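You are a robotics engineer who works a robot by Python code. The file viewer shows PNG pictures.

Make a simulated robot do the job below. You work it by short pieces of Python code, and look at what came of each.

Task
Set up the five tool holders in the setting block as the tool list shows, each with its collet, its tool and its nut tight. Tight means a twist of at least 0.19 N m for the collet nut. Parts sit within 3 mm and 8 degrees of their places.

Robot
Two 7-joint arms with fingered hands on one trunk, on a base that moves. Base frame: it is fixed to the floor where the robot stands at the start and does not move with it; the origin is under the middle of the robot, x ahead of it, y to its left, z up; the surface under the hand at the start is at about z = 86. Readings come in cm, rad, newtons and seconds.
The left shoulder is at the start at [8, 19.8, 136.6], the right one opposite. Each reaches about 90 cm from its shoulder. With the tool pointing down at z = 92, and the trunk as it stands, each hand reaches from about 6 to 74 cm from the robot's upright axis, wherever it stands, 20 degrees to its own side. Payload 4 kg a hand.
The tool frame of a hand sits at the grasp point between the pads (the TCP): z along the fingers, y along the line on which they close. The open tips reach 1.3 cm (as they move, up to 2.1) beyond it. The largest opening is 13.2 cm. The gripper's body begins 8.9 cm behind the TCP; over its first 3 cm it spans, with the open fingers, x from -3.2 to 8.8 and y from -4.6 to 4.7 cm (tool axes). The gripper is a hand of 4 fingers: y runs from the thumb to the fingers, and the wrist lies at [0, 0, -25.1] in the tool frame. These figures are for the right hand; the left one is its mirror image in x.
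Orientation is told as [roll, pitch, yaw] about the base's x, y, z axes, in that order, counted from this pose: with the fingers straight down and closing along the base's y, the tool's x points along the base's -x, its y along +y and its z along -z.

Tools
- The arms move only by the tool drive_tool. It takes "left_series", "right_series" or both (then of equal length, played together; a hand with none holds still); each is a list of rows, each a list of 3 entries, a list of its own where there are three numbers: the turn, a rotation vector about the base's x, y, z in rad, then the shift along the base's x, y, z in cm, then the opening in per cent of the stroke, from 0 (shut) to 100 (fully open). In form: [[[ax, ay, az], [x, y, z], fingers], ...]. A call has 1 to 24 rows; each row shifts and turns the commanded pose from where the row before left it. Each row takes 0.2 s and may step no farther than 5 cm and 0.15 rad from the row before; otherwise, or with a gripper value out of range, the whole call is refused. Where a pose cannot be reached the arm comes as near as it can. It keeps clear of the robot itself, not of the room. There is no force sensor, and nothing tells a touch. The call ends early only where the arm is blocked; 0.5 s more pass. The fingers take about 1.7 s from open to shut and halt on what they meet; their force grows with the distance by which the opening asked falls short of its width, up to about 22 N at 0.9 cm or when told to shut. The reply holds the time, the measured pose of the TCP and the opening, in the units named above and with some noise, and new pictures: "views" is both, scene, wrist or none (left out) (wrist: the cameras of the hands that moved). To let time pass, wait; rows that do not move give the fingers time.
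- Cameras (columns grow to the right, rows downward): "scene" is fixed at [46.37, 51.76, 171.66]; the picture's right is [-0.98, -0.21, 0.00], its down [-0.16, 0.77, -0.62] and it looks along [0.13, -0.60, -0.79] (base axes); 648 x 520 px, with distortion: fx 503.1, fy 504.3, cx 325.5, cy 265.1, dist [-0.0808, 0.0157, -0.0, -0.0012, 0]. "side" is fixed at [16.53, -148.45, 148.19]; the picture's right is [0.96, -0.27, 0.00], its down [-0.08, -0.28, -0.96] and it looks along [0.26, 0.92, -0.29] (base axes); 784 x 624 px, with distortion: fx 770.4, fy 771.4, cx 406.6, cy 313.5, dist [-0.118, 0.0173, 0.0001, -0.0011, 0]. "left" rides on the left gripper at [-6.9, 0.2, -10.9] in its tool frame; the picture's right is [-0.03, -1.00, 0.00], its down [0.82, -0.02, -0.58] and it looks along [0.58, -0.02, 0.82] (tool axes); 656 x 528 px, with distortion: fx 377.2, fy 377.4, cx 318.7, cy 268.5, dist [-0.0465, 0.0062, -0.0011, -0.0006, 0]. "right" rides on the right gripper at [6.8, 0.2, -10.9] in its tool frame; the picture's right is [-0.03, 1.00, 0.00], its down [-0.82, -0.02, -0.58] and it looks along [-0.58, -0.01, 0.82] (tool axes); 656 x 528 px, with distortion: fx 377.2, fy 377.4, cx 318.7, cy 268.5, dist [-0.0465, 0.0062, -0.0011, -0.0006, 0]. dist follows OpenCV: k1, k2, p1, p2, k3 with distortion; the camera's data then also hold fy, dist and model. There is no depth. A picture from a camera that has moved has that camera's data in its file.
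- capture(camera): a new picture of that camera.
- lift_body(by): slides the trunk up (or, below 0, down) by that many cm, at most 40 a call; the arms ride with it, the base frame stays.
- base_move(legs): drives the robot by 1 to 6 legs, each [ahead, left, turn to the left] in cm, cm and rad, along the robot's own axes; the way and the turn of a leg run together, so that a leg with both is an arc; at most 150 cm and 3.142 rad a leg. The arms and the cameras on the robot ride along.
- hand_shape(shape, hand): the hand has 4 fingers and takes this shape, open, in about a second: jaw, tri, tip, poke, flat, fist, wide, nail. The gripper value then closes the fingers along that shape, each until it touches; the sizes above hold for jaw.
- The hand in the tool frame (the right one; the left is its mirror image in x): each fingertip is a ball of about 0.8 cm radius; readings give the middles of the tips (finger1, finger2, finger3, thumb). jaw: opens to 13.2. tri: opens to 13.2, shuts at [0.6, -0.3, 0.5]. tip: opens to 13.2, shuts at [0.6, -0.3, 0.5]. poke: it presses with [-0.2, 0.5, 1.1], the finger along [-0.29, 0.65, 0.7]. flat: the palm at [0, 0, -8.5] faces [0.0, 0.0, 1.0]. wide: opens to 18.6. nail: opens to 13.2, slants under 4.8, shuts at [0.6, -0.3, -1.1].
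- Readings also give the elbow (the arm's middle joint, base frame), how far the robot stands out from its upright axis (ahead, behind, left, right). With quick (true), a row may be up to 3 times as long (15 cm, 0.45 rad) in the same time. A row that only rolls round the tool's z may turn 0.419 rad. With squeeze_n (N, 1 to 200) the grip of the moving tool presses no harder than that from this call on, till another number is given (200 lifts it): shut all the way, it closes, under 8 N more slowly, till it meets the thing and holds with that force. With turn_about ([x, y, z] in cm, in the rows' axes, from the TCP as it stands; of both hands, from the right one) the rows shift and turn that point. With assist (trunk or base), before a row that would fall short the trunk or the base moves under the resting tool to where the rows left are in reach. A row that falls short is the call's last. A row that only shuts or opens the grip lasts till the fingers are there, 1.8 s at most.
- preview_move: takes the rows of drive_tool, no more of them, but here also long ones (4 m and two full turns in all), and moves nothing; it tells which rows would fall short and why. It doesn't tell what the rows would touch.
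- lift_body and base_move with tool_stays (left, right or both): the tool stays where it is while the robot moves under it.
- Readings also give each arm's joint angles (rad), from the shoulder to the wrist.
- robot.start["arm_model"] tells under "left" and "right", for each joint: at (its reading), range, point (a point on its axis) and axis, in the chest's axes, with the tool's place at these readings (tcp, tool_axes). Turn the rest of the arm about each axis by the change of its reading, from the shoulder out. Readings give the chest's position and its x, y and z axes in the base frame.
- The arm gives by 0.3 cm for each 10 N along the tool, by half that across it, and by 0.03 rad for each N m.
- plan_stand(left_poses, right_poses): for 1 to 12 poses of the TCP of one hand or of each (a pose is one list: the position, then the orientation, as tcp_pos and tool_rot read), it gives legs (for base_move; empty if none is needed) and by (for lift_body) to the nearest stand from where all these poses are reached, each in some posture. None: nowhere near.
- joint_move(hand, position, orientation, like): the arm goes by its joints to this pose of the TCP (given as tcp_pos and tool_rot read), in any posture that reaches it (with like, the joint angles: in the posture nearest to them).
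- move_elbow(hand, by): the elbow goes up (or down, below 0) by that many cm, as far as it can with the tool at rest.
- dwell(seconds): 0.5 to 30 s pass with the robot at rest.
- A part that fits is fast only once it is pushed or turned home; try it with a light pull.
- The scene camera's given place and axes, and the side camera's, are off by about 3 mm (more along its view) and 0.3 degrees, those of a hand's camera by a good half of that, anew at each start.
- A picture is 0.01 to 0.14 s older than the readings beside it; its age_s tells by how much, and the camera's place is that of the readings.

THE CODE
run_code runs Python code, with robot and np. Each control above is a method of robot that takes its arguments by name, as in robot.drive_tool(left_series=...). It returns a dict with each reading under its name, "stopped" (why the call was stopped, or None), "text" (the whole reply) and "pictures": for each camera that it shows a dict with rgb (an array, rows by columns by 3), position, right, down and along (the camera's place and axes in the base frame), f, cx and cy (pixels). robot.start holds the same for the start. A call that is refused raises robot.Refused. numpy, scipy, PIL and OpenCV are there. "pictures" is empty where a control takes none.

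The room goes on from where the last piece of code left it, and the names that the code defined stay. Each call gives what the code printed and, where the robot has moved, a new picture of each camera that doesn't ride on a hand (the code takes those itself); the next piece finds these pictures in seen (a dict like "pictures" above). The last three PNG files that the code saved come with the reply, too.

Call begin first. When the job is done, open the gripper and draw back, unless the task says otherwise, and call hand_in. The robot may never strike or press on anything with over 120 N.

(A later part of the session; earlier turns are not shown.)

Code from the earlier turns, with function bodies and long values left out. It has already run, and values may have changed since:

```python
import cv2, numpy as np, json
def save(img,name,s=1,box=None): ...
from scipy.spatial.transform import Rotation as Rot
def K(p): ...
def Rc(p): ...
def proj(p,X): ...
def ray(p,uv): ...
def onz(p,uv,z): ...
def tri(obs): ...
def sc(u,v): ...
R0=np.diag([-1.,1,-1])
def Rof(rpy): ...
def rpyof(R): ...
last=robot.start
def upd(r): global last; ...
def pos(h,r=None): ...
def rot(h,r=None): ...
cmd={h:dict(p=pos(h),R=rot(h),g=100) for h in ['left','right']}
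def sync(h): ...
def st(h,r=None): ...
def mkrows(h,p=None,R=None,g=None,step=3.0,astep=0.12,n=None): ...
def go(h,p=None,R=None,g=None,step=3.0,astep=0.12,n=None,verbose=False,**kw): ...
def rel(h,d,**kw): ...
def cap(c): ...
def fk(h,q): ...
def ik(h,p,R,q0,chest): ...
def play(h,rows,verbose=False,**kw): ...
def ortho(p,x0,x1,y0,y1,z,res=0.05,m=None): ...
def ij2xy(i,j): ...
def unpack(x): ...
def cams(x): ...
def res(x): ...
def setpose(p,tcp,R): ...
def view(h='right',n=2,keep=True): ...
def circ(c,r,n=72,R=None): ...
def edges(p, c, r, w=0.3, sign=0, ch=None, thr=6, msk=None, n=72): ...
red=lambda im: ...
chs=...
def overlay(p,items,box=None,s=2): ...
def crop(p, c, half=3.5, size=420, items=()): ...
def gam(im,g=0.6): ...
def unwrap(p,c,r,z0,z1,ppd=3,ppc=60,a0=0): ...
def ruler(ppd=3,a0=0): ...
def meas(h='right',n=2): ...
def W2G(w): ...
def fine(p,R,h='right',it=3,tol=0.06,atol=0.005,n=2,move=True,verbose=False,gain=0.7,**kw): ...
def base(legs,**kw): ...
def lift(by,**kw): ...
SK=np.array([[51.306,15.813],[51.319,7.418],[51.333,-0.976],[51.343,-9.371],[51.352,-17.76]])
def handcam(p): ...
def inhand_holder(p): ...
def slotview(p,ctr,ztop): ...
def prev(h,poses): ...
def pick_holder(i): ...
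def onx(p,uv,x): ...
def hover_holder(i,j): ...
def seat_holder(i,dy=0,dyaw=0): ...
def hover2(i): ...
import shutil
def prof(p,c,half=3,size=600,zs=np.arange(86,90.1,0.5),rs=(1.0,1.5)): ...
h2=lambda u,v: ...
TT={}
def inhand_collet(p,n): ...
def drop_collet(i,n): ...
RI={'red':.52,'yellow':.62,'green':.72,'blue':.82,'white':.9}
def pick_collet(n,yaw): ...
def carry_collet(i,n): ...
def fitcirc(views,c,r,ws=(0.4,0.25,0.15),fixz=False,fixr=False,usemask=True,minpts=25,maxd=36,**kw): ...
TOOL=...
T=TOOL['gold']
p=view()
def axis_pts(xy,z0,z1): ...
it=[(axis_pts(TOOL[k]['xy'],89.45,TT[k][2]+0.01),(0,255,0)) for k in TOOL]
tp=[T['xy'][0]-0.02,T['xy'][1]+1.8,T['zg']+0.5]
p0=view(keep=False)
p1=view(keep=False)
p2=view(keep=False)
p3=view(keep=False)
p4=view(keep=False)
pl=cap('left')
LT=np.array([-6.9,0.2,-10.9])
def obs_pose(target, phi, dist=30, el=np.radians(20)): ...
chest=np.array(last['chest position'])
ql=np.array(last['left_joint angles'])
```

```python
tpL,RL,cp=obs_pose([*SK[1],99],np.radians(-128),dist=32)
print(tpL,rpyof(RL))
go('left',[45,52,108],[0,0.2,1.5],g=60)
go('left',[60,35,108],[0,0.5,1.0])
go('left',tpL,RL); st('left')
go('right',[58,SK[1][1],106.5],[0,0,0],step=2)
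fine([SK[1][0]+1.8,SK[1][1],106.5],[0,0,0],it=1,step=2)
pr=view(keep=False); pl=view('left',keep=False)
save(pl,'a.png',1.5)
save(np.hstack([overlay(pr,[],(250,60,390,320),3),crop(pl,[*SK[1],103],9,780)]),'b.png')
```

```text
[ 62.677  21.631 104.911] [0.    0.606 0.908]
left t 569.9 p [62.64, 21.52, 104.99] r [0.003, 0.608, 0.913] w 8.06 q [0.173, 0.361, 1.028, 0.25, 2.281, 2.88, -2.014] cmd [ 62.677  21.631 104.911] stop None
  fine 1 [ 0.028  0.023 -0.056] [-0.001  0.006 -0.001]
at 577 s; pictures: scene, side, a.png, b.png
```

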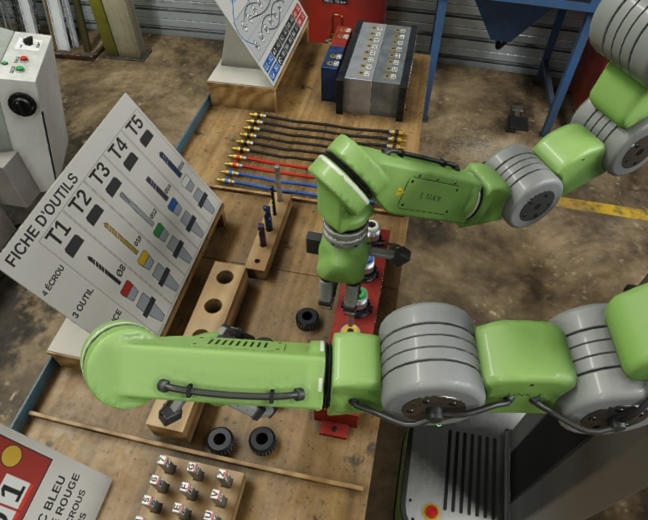

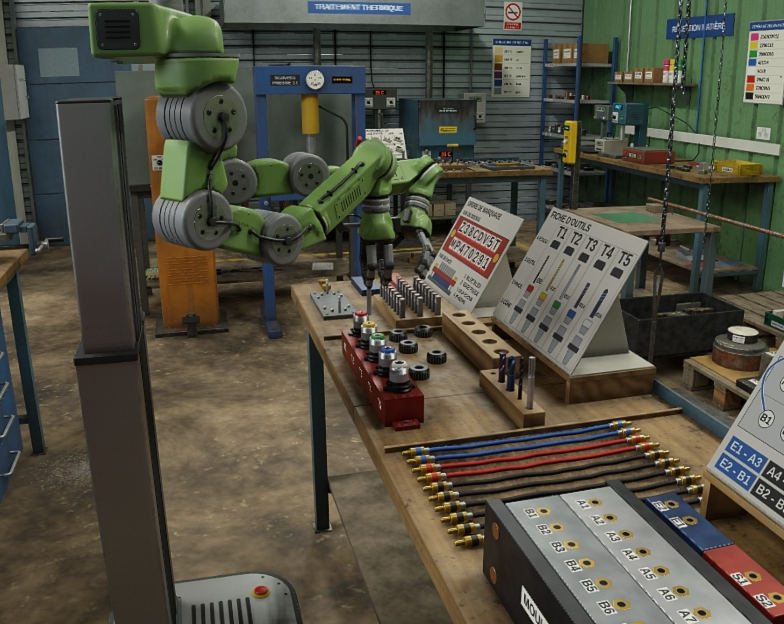

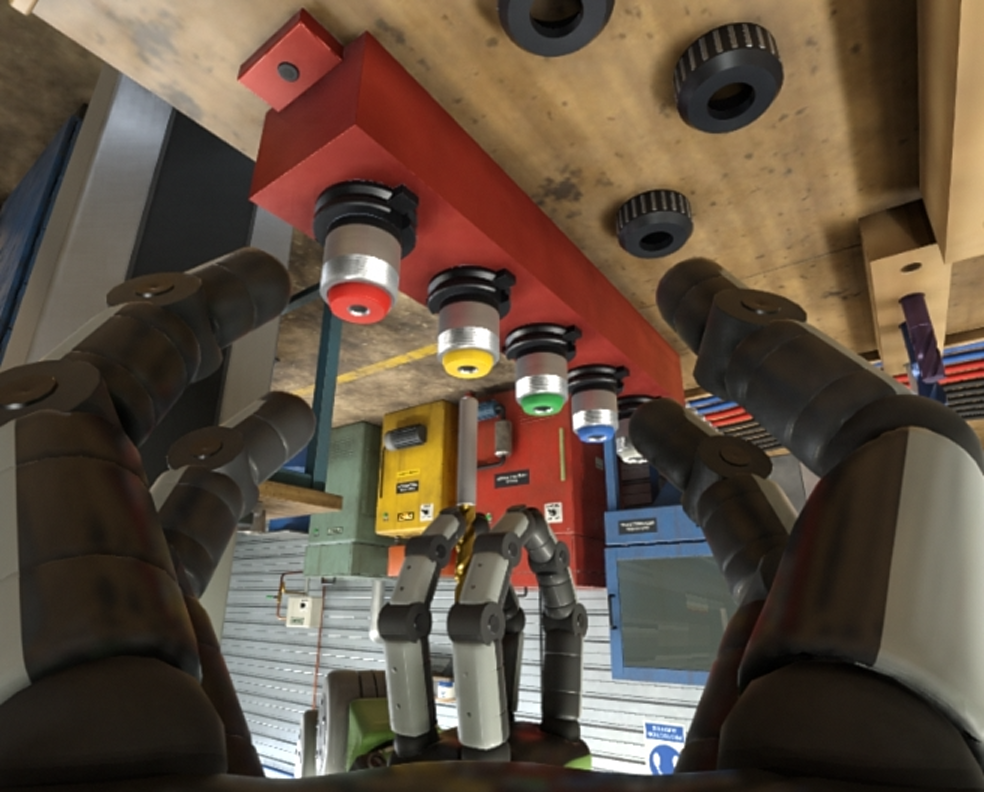

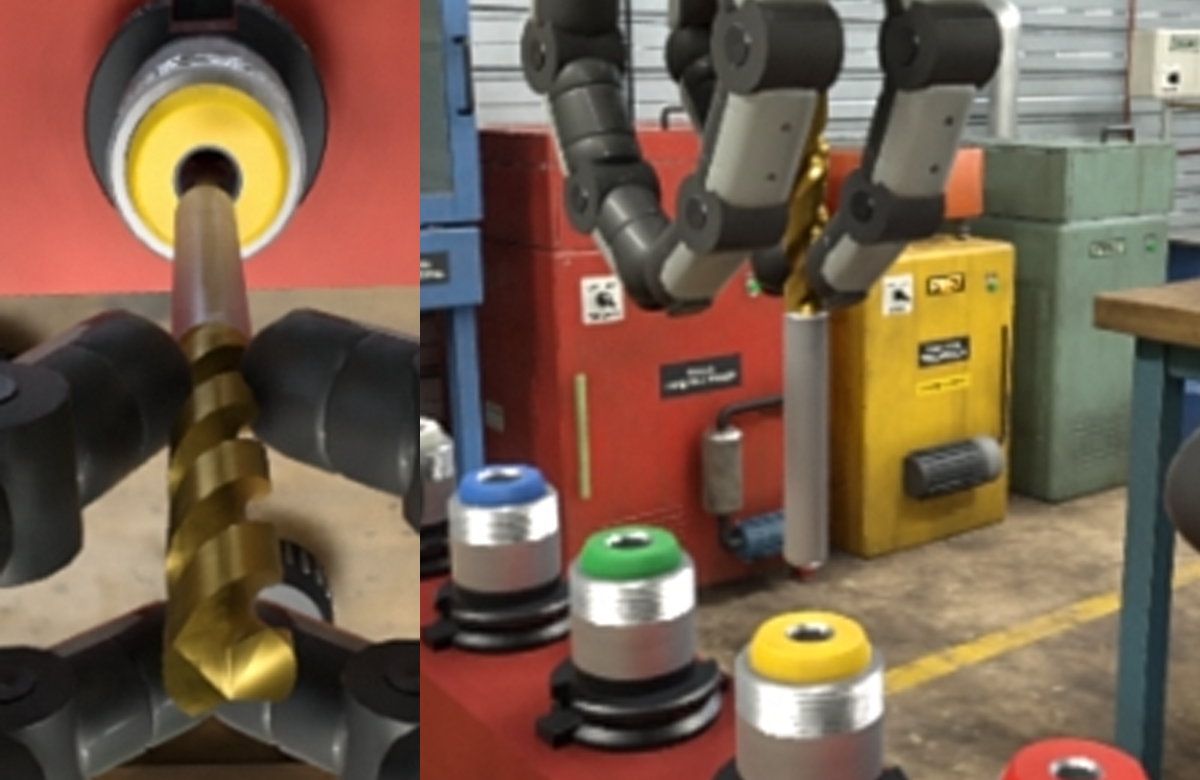

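```python
ZC=97.05
def align_view(i,n,name='a.png'):
    pr=view(keep=False,n=1); pl=view('left',keep=False,n=1)
    out=[]
    for p,half in ((pr,1.5),(pl,1.5)):
        c=np.array([*SK[i],ZC])
        f=fitcirc([p],c,RI[n],ws=(0.3,0.2,0.12),sign=1,ch=chs[n],fixz=True,fixr=True,usemask=False,minpts=12) if p is pr else None
        if f: c=f['c']; print('collet in right view',c,'tcp',pr['tcp'])
        im=crop(p,c,half,600).copy()
        for k in range(-14,15):
            x=int(300+k*20); cv2.line(im,(x,590 if k%5 else 575),(x,600),(0,255,0),1)
        cv2.line(im,(300,0),(300,600),(0,255,0),1)
        out.append(im)
    save(np.hstack(out),name)
    return pr,pl
rel('right',[-0.03,0.04,-1.35],step=0.7)
pr,pl=align_view(1,'yellow')
```

```text
collet in right view [51.32   7.397 97.05 ] tcp [ 52.983   7.351 105.175]
at 579 s; pictures: scene, side, a.png
```

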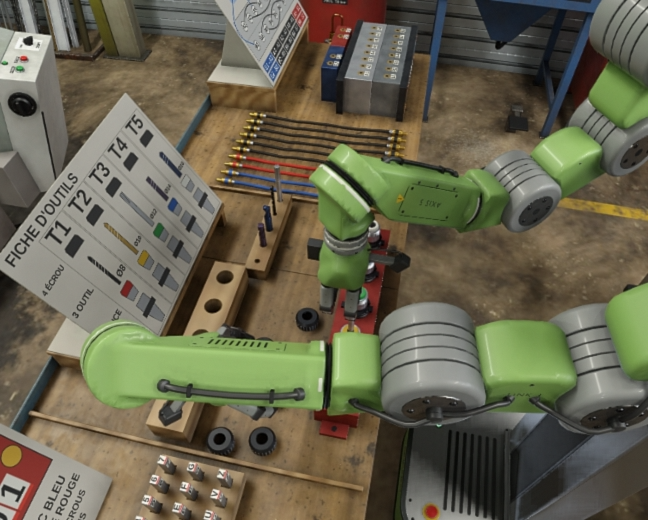

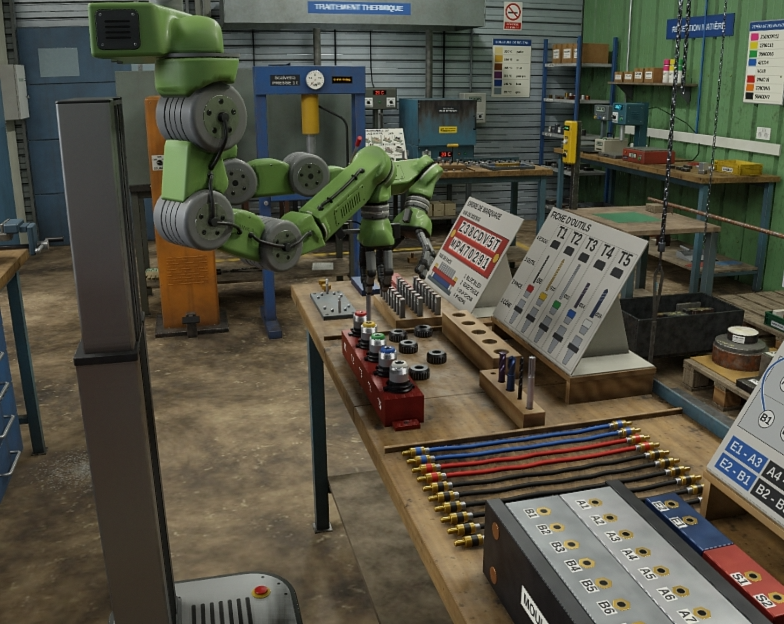

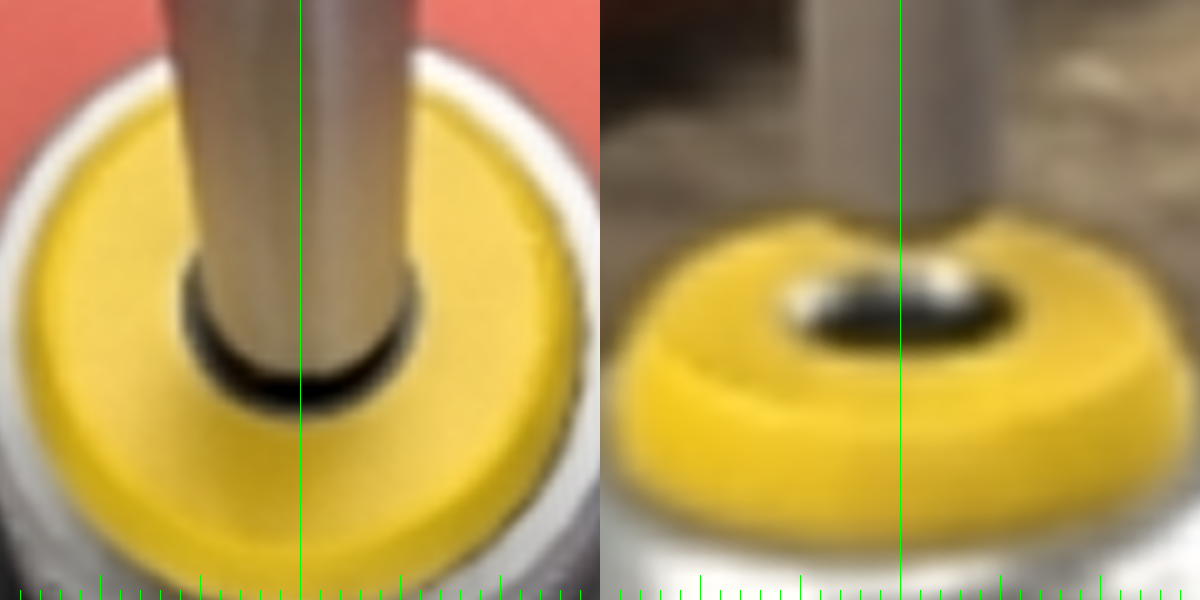

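```python
def step_down(i,dzs,dxy=(0,0)):
    ims=[]
    for k,dz in enumerate(dzs):
        rel('right',[dxy[0] if k==0 else 0,dxy[1] if k==0 else 0,dz],step=0.3)
        pr=view(keep=False,n=1); pl=cap('left'); print(cmd['right']['p'],pr['tcp'],pr['tips'][[0,3]].ravel())
        ims.append(np.vstack([overlay(pr,[],(270,70,370,320),2.6),crop(pl,[*SK[i],99.5],4,260)]))
    save(np.hstack(ims),'a.png')
step_down(1,[-0.5,-0.6,-0.8,-0.8])
```

```text
[ 52.991   7.474 104.633] [ 53.025   7.334 104.64 ] [ 1.78  1.07  0.5   1.96 -0.95  0.53]
[ 52.991   7.474 104.033] [ 53.082   7.405 103.976] [ 1.78  1.07  0.5   1.96 -0.95  0.53]
[ 52.991   7.474 103.233] [ 53.047   7.308 103.171] [ 1.78  1.07  0.5   1.96 -0.95  0.53]
[ 52.991   7.474 102.433] [ 53.036   7.407 102.437] [ 1.78  1.07  0.5   1.96 -0.95  0.53]
at 584 s; pictures: scene, side, a.png
```

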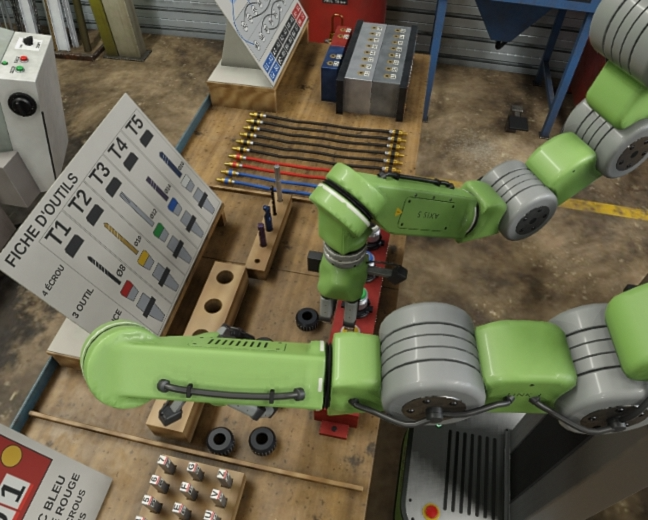

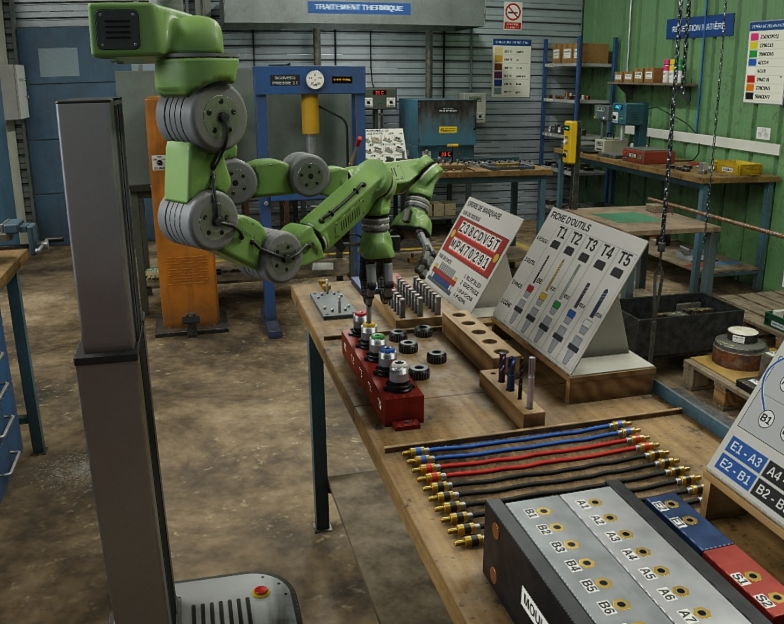

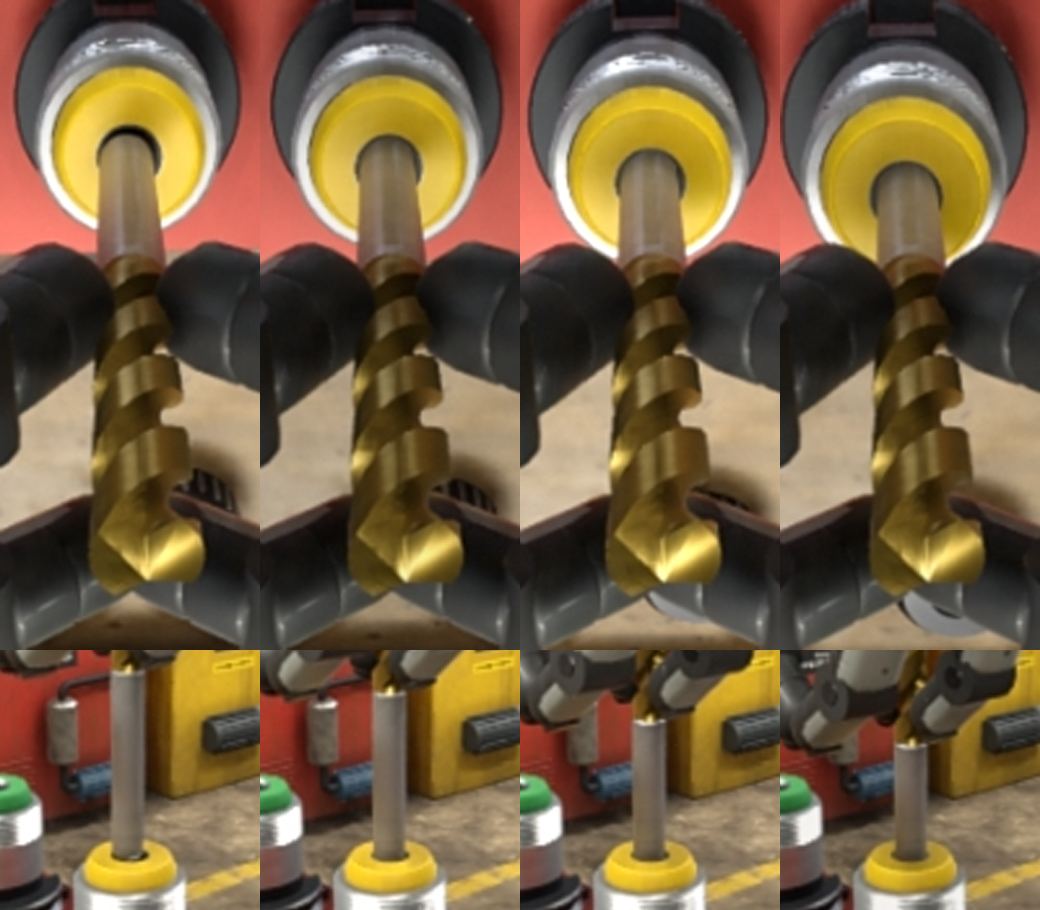

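```python
step_down(1,[-0.5,-0.4,-0.4,-0.4])
```

```text
[ 52.991   7.474 101.933] [ 53.009   7.377 101.892] [ 1.78  1.07  0.5   1.96 -0.95  0.53]
[ 52.991   7.474 101.533] [ 52.938   7.483 101.444] [ 1.78  1.07  0.5   1.96 -0.95  0.53]
[ 52.991   7.474 101.133] [ 53.087   7.42  101.233] [ 1.78  1.07  0.5   1.96 -0.95  0.53]
[ 52.991   7.474 100.733] [ 53.09    7.547 100.988] [ 1.78  1.05  0.35  1.96 -0.95  0.53]
at 589 s; pictures: scene, side, a.png
```

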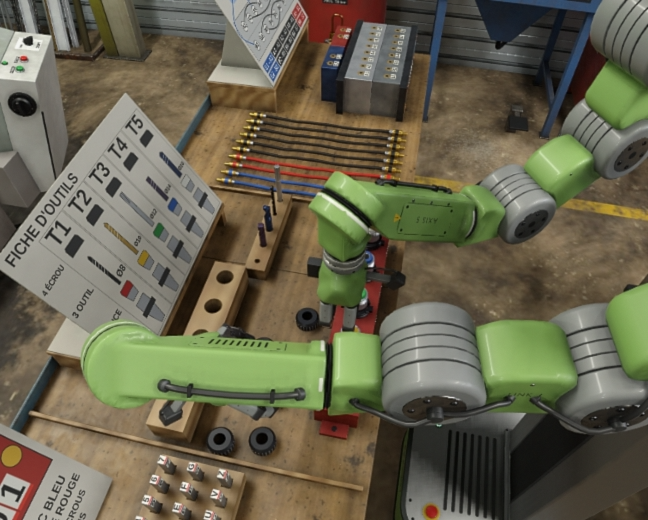

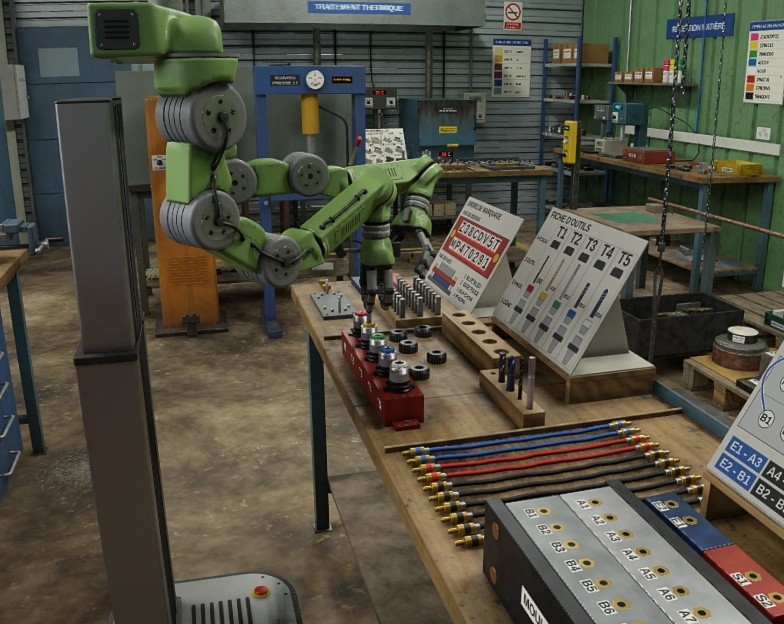

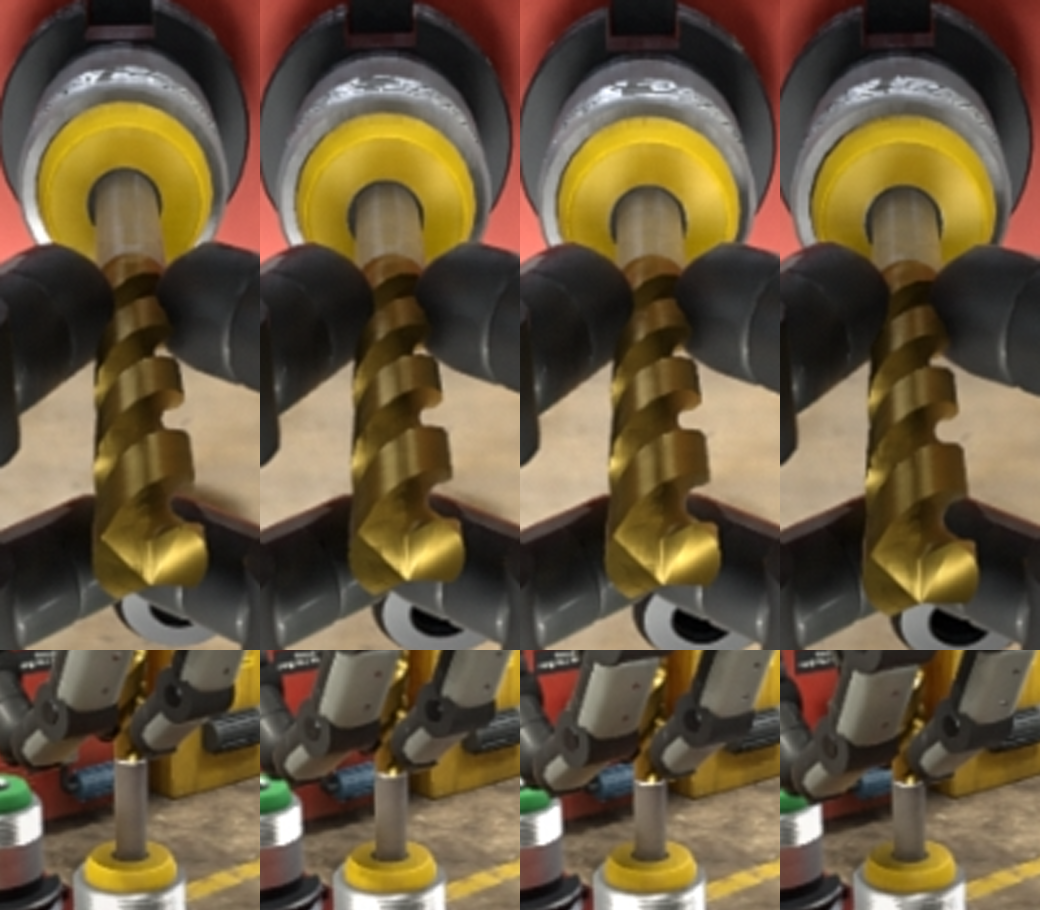

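```python
def release_tool(T):
    rel('right',[0,0,0.3])
    go('right',g=W2G(2*T['r']+1.4))
    p_=cmd['right']['p']
    go('right',[p_[0],p_[1],108.3],step=1.5)
    go('right',[59,p_[1]-1,108.5])
def pick_tool(k):
    T=TOOL[k]
    go('right',[64,min(cmd['right']['p'][1],T['xy'][1]+6),108],[0,0,0.8],g=W2G(2*T['r']+1.4))
    go('right',[71,T['xy'][1]+1.8,104],[0,0,np.pi/2])
    zh=TT[k][2]+2.5
    fine([T['xy'][0],T['xy'][1]+1.8,zh],[0,0,np.pi/2],it=1)
    ph=view(keep=False)
    tp=[T['xy'][0]+0.04,T['xy'][1]+1.8,T['zg']+0.5]
    go('right',cmd['right']['p']+[0,0,tp[2]-zh],step=1.5)
    fine(tp,[0,0,np.pi/2],move=False,it=3,tol=0.05)
    p0=view(keep=False)
    go('right',g=0,squeeze_n=10)
    p1=view(keep=False,n=1); print(p1['tips'],p1['g'],p1['tcp'])
    rel('right',[0,0,4],step=0.6)
    p2=view(keep=False,n=1); print(p2['tips'],p2['g'],p2['tcp'])
    it=[(axis_pts(T['xy'],89.45,TT[k][2]+0.01),(0,255,0))]
    save(np.hstack([overlay(q,i_,(265,60,375,340),2.8) for q,i_ in ((ph,it),(p0,it),(p1,[]),(p2,[]))]),'a.png')
release_tool(TOOL['gold'])
pl=view('left',keep=False,n=1); save(crop(pl,[*SK[1],100],8,600),'b.png')
pick_tool('purple')
```

```text
fine 1 [-0.096  0.07   0.142] [-0.004 -0.003  0.002]
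  fine 3 [-0.053  0.06  -0.036] [-0.006  0.002  0.004]
[[ 1.81  1.19  0.51]
 [-1.76  0.65  0.48]
 [-1.82 -0.61  0.44]
 [ 1.89 -1.29  0.52]] 0.71 [ 73.826 -12.664  93.702]
[[ 1.81  1.19  0.51]
 [-1.79  0.47  0.44]
 [-1.82 -0.61  0.44]
 [ 1.85 -1.21  0.53]] 0.59 [ 73.866 -12.622  97.767]
at 615 s; pictures: scene, side, b.png, a.png
```

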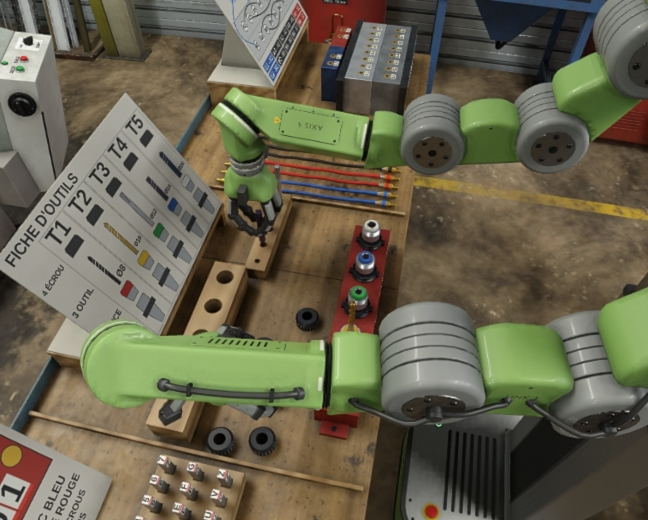

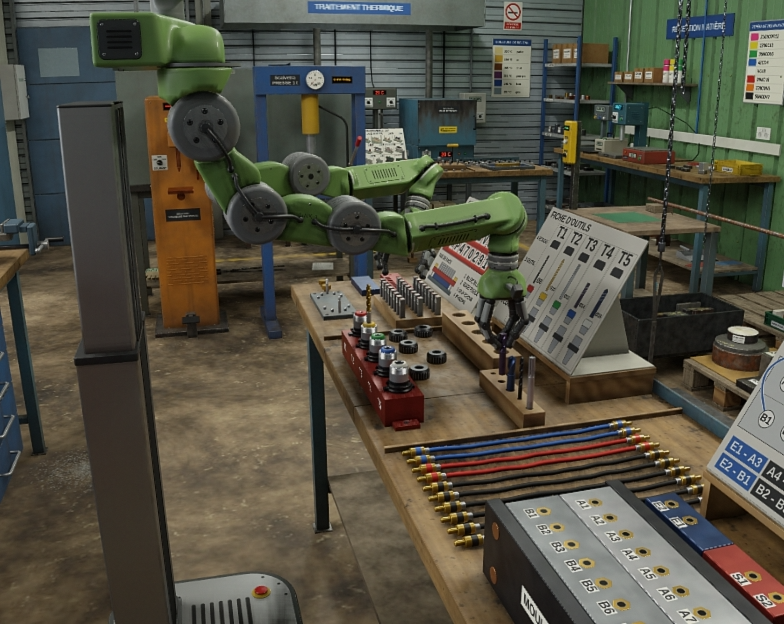

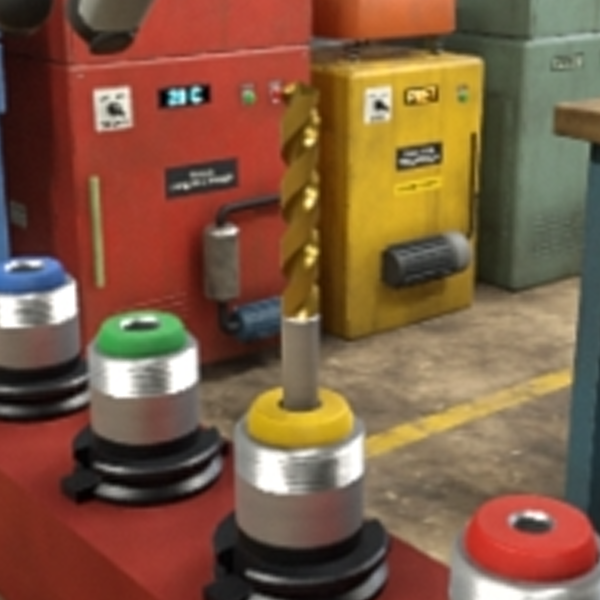

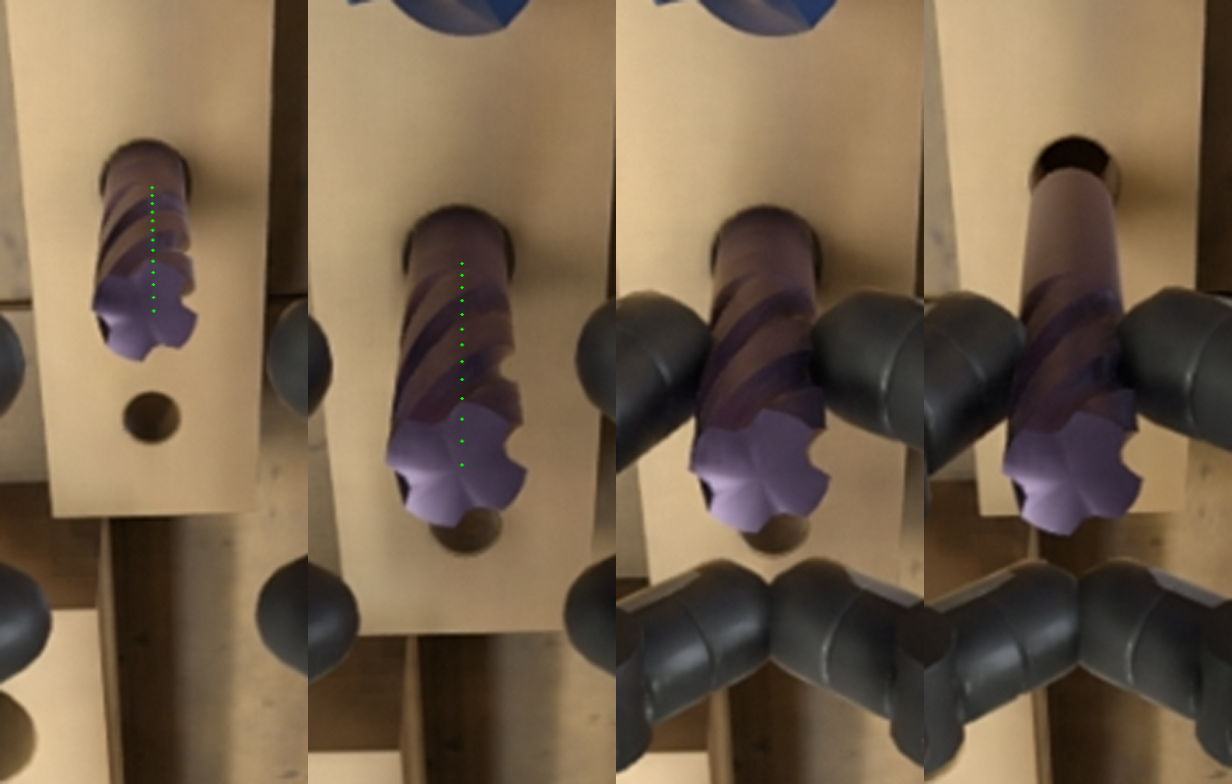

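```python
def hover_tool(k,n):
    T=TOOL[k]; i=T['i']; L=T['zg']+0.5-86.8
    p_=cmd['right']['p']
    go('right',[p_[0],p_[1],100],step=1.5)
    go('right',[p_[0]-4,p_[1],106],step=2)
    go('right',[62,(p_[1]+SK[i][1])/2,ZC+L+1.7],[0,0,0.6],step=2)
    go('right',[60,SK[i][1],ZC+L+1.7],[0,0,0],step=2)
    fine([SK[i][0]+1.8,SK[i][1],ZC+L+1.7],[0,0,0],it=1,step=2)
    tpL,RL,cp=obs_pose([*SK[i],99],np.radians(-128),dist=32)
    go('left',tpL,RL)
    go('right',cmd['right']['p']+[0,0,-1.1],step=0.6)
    pr,pl=align_view(i,n)
    save(np.hstack([overlay(pr,[],(250,60,390,320),3),crop(pl,[*SK[i],102],7,780,[(axis_pts(SK[i],97,107),(0,255,0))])]),'b.png')
hover_tool('purple','blue')
```

```text
fine 1 [-0.008  0.075 -0.105] [-0.004  0.001  0.   ]
collet in right view [51.352 -9.352 97.05 ] tcp [ 53.229  -9.385 104.59 ]
at 629 s; pictures: scene, side, a.png, b.png
```

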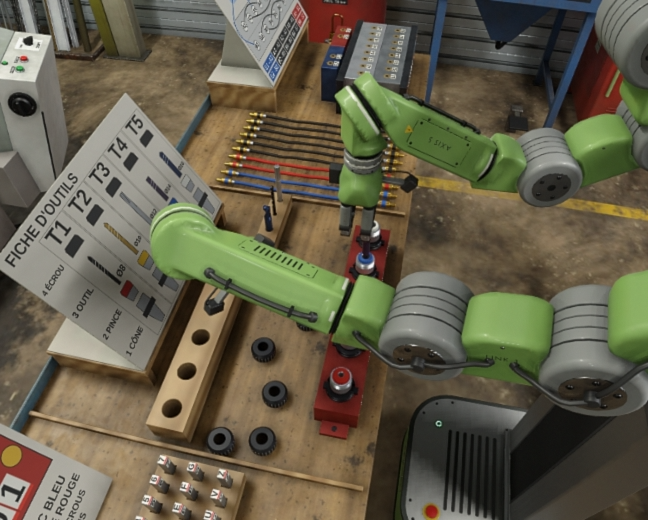

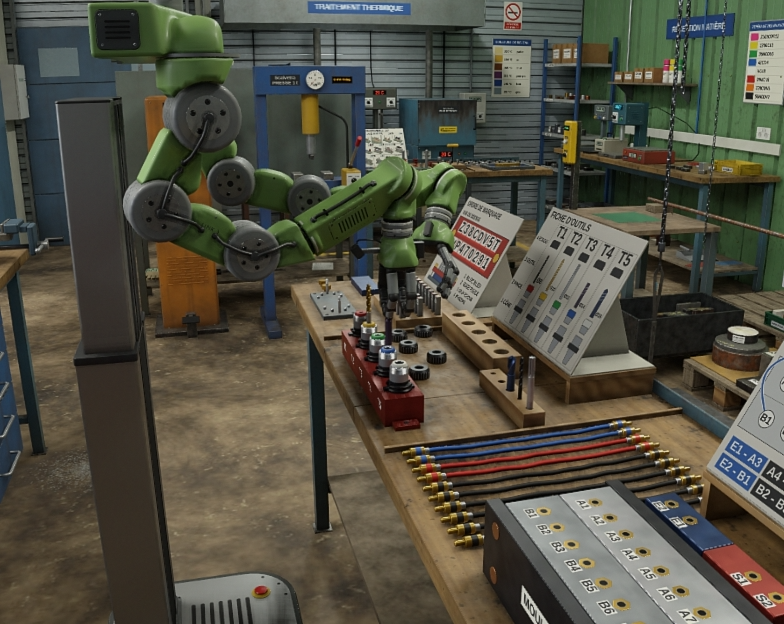

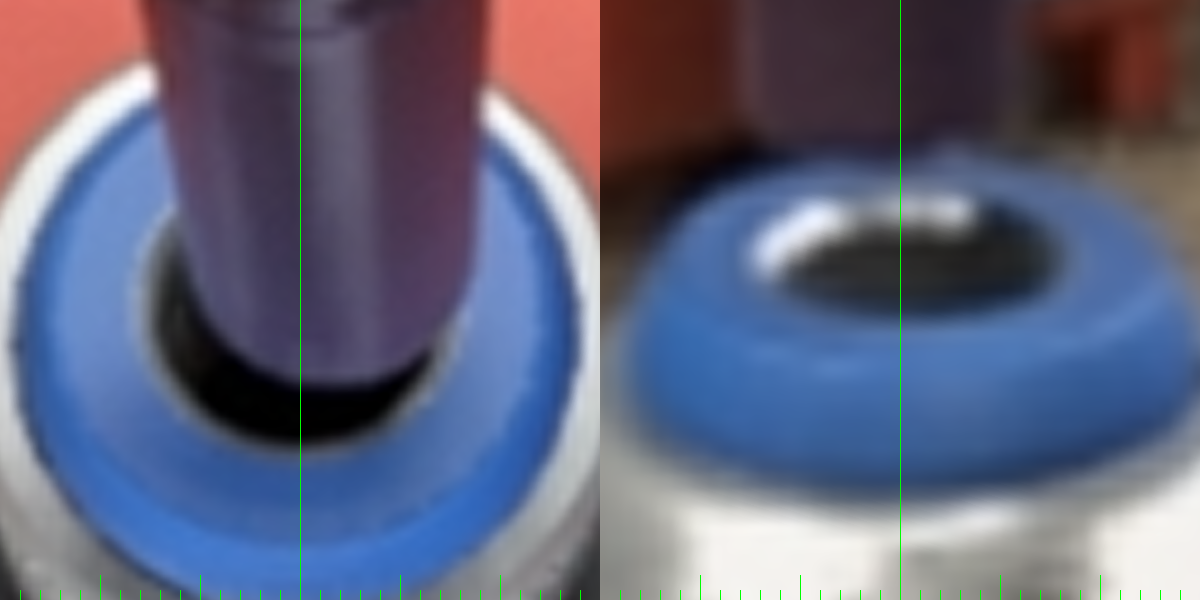

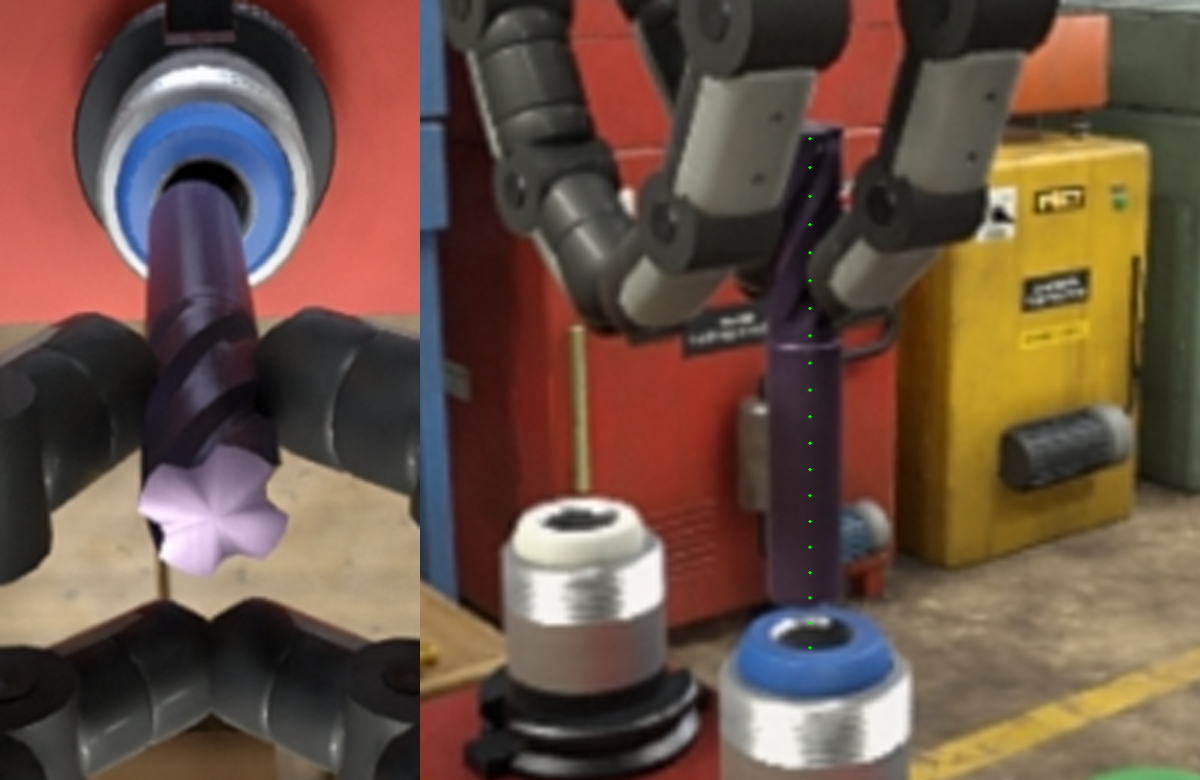

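```python
rel('right',[-0.06,0.14,-0.35])
pr,pl=align_view(3,'blue')
```

```text
collet in right view [51.35  -9.448 97.05 ] tcp [ 53.186  -9.395 104.171]
at 631 s; pictures: scene, side, a.png
```

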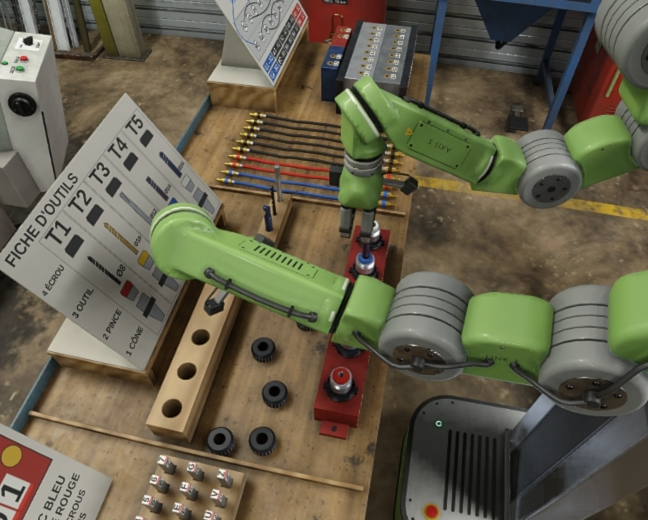

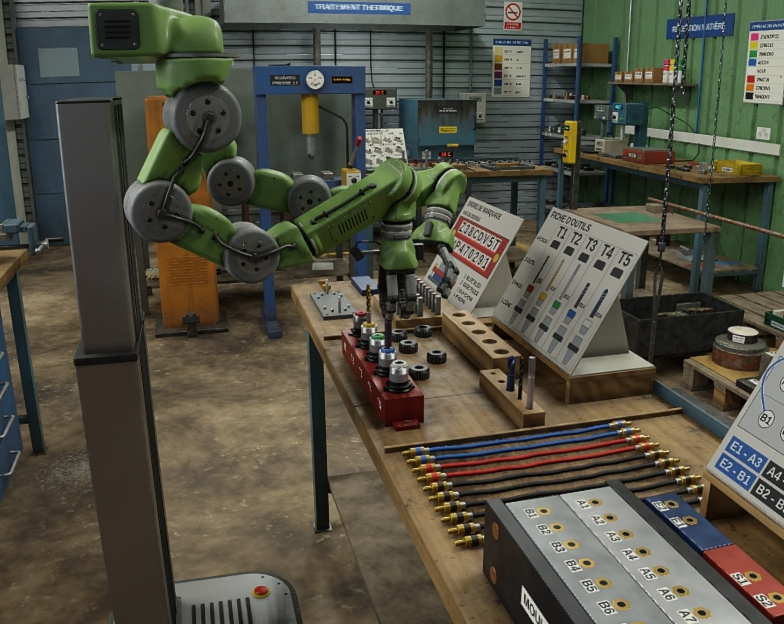

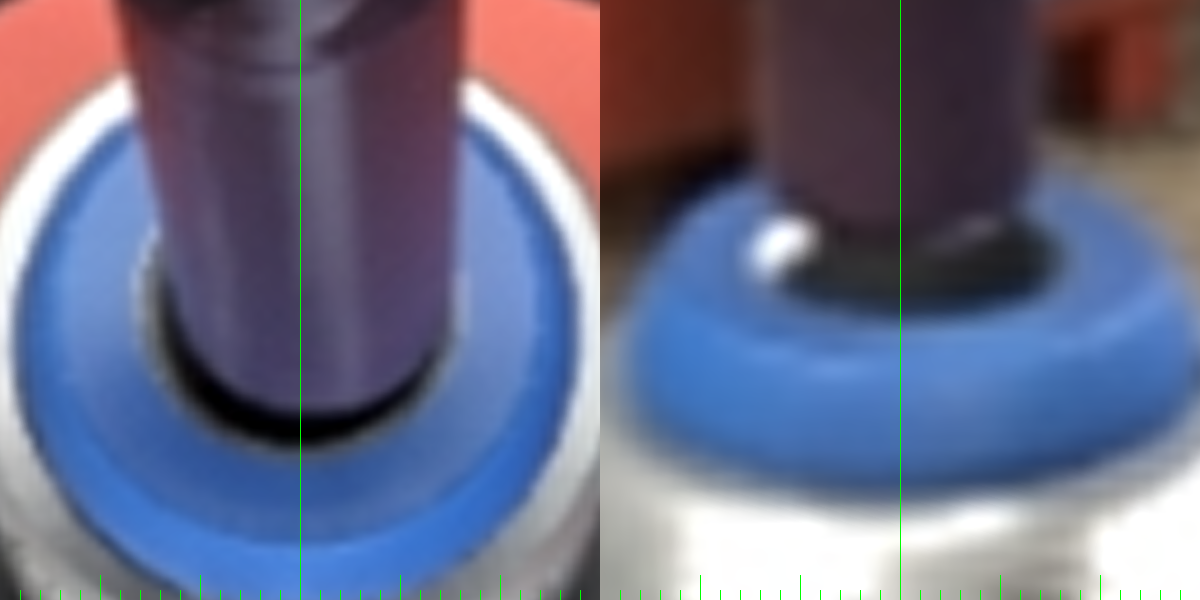

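```python
step_down(3,[-0.8,-1.0,-1.2,-0.7,-0.35],(0,0.02))
```

```text
[ 53.189  -9.118 103.383] [ 53.223  -9.278 103.41 ] [ 1.81  1.19  0.51  1.91 -1.19  0.38]
[ 53.189  -9.118 102.383] [ 53.183  -9.311 102.401] [ 1.74  1.2   0.48  1.94 -1.19  0.49]
[ 53.189  -9.118 101.183] [ 53.152  -9.29  101.22 ] [ 1.87  1.2   0.67  1.94 -1.19  0.49]
[ 53.189  -9.118 100.483] [ 53.158  -9.2   100.482] [ 1.81  1.16  0.51  1.76 -1.17  0.52]
[ 53.189  -9.118 100.133] [ 53.121  -9.169 100.44 ] [ 1.81  1.16  0.51  1.76 -1.17  0.52]
at 639 s; pictures: scene, side, a.png
```

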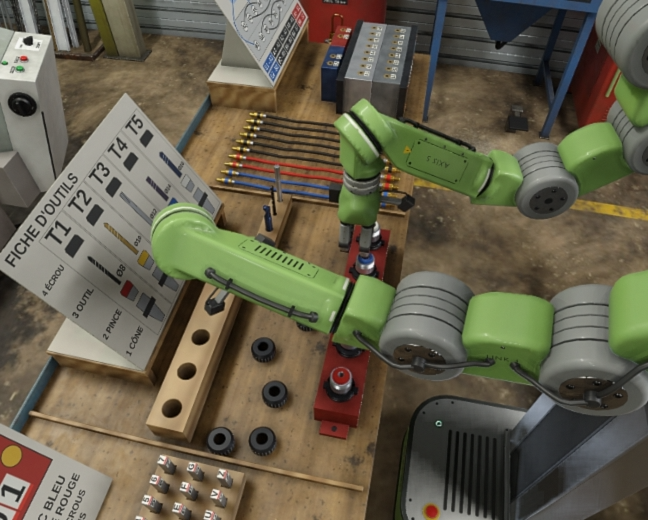

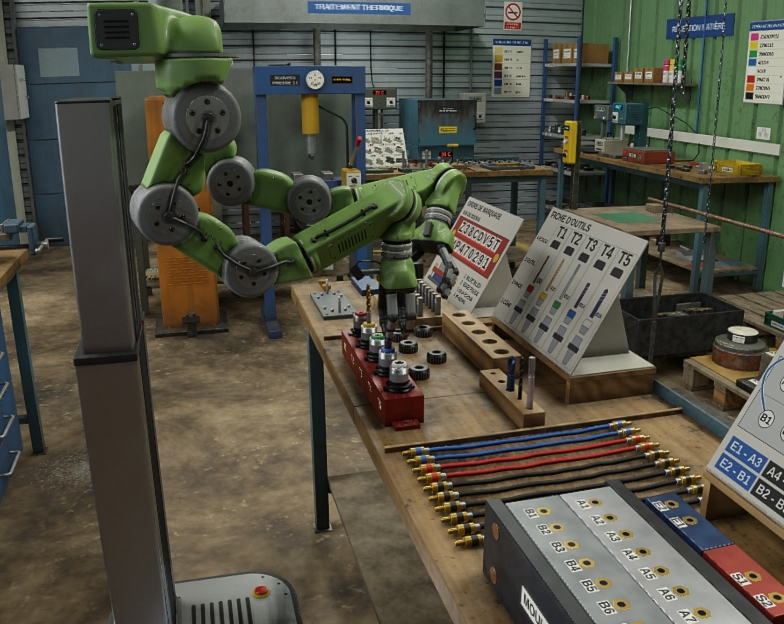

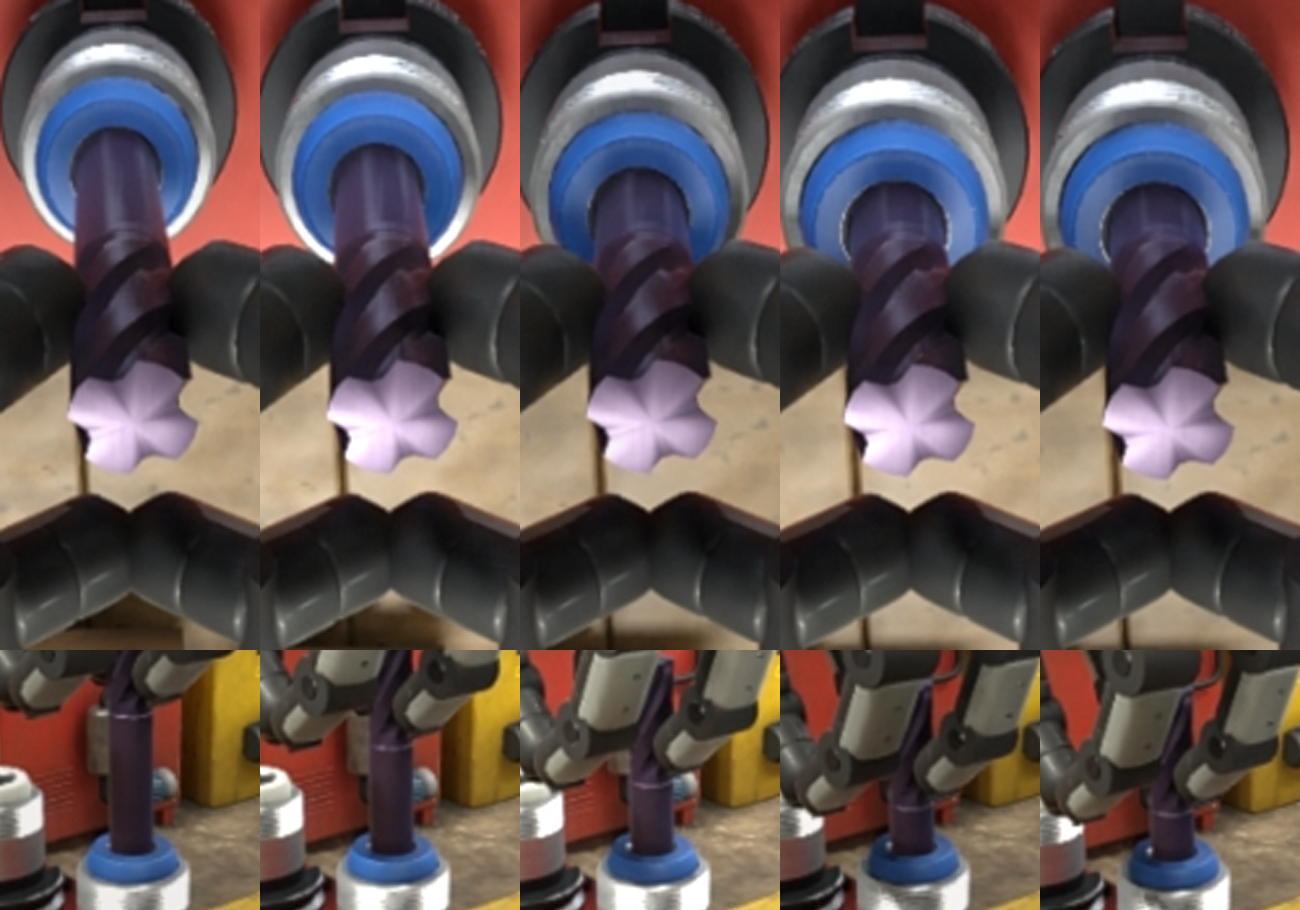

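```python
release_tool(TOOL['purple'])
pick_tool('blueT'); shutil.copy('a.png','c.png')
assert last['right_fingertips'][0][1]-last['right_fingertips'][3][1]>2.2
hover_tool('blueT','white')
```

```text
fine 1 [-0.024 -0.079 -0.049] [ 0.004 -0.001  0.001]
  fine 3 [-0.069  0.032  0.029] [-0.005 -0.005  0.001]
[[ 1.89  1.32  0.53]
 [-1.77  0.54  0.44]
 [-1.87 -0.49  0.45]
 [ 1.81 -1.32  0.44]] 0.75 [ 73.871 -17.276  93.697]
[[ 1.89  1.32  0.53]
 [-1.77  0.54  0.44]
 [-1.87 -0.49  0.45]
 [ 1.81 -1.32  0.44]] 0.75 [ 73.927 -17.278  97.644]
  fine 1 [-0.027  0.085 -0.051] [-0.006 -0.    -0.001]
collet in right view [ 51.33  -17.682  97.05 ] tcp [ 53.135 -17.749 104.521]
at 679 s; pictures: scene, side, c.png, a.png, b.png
```

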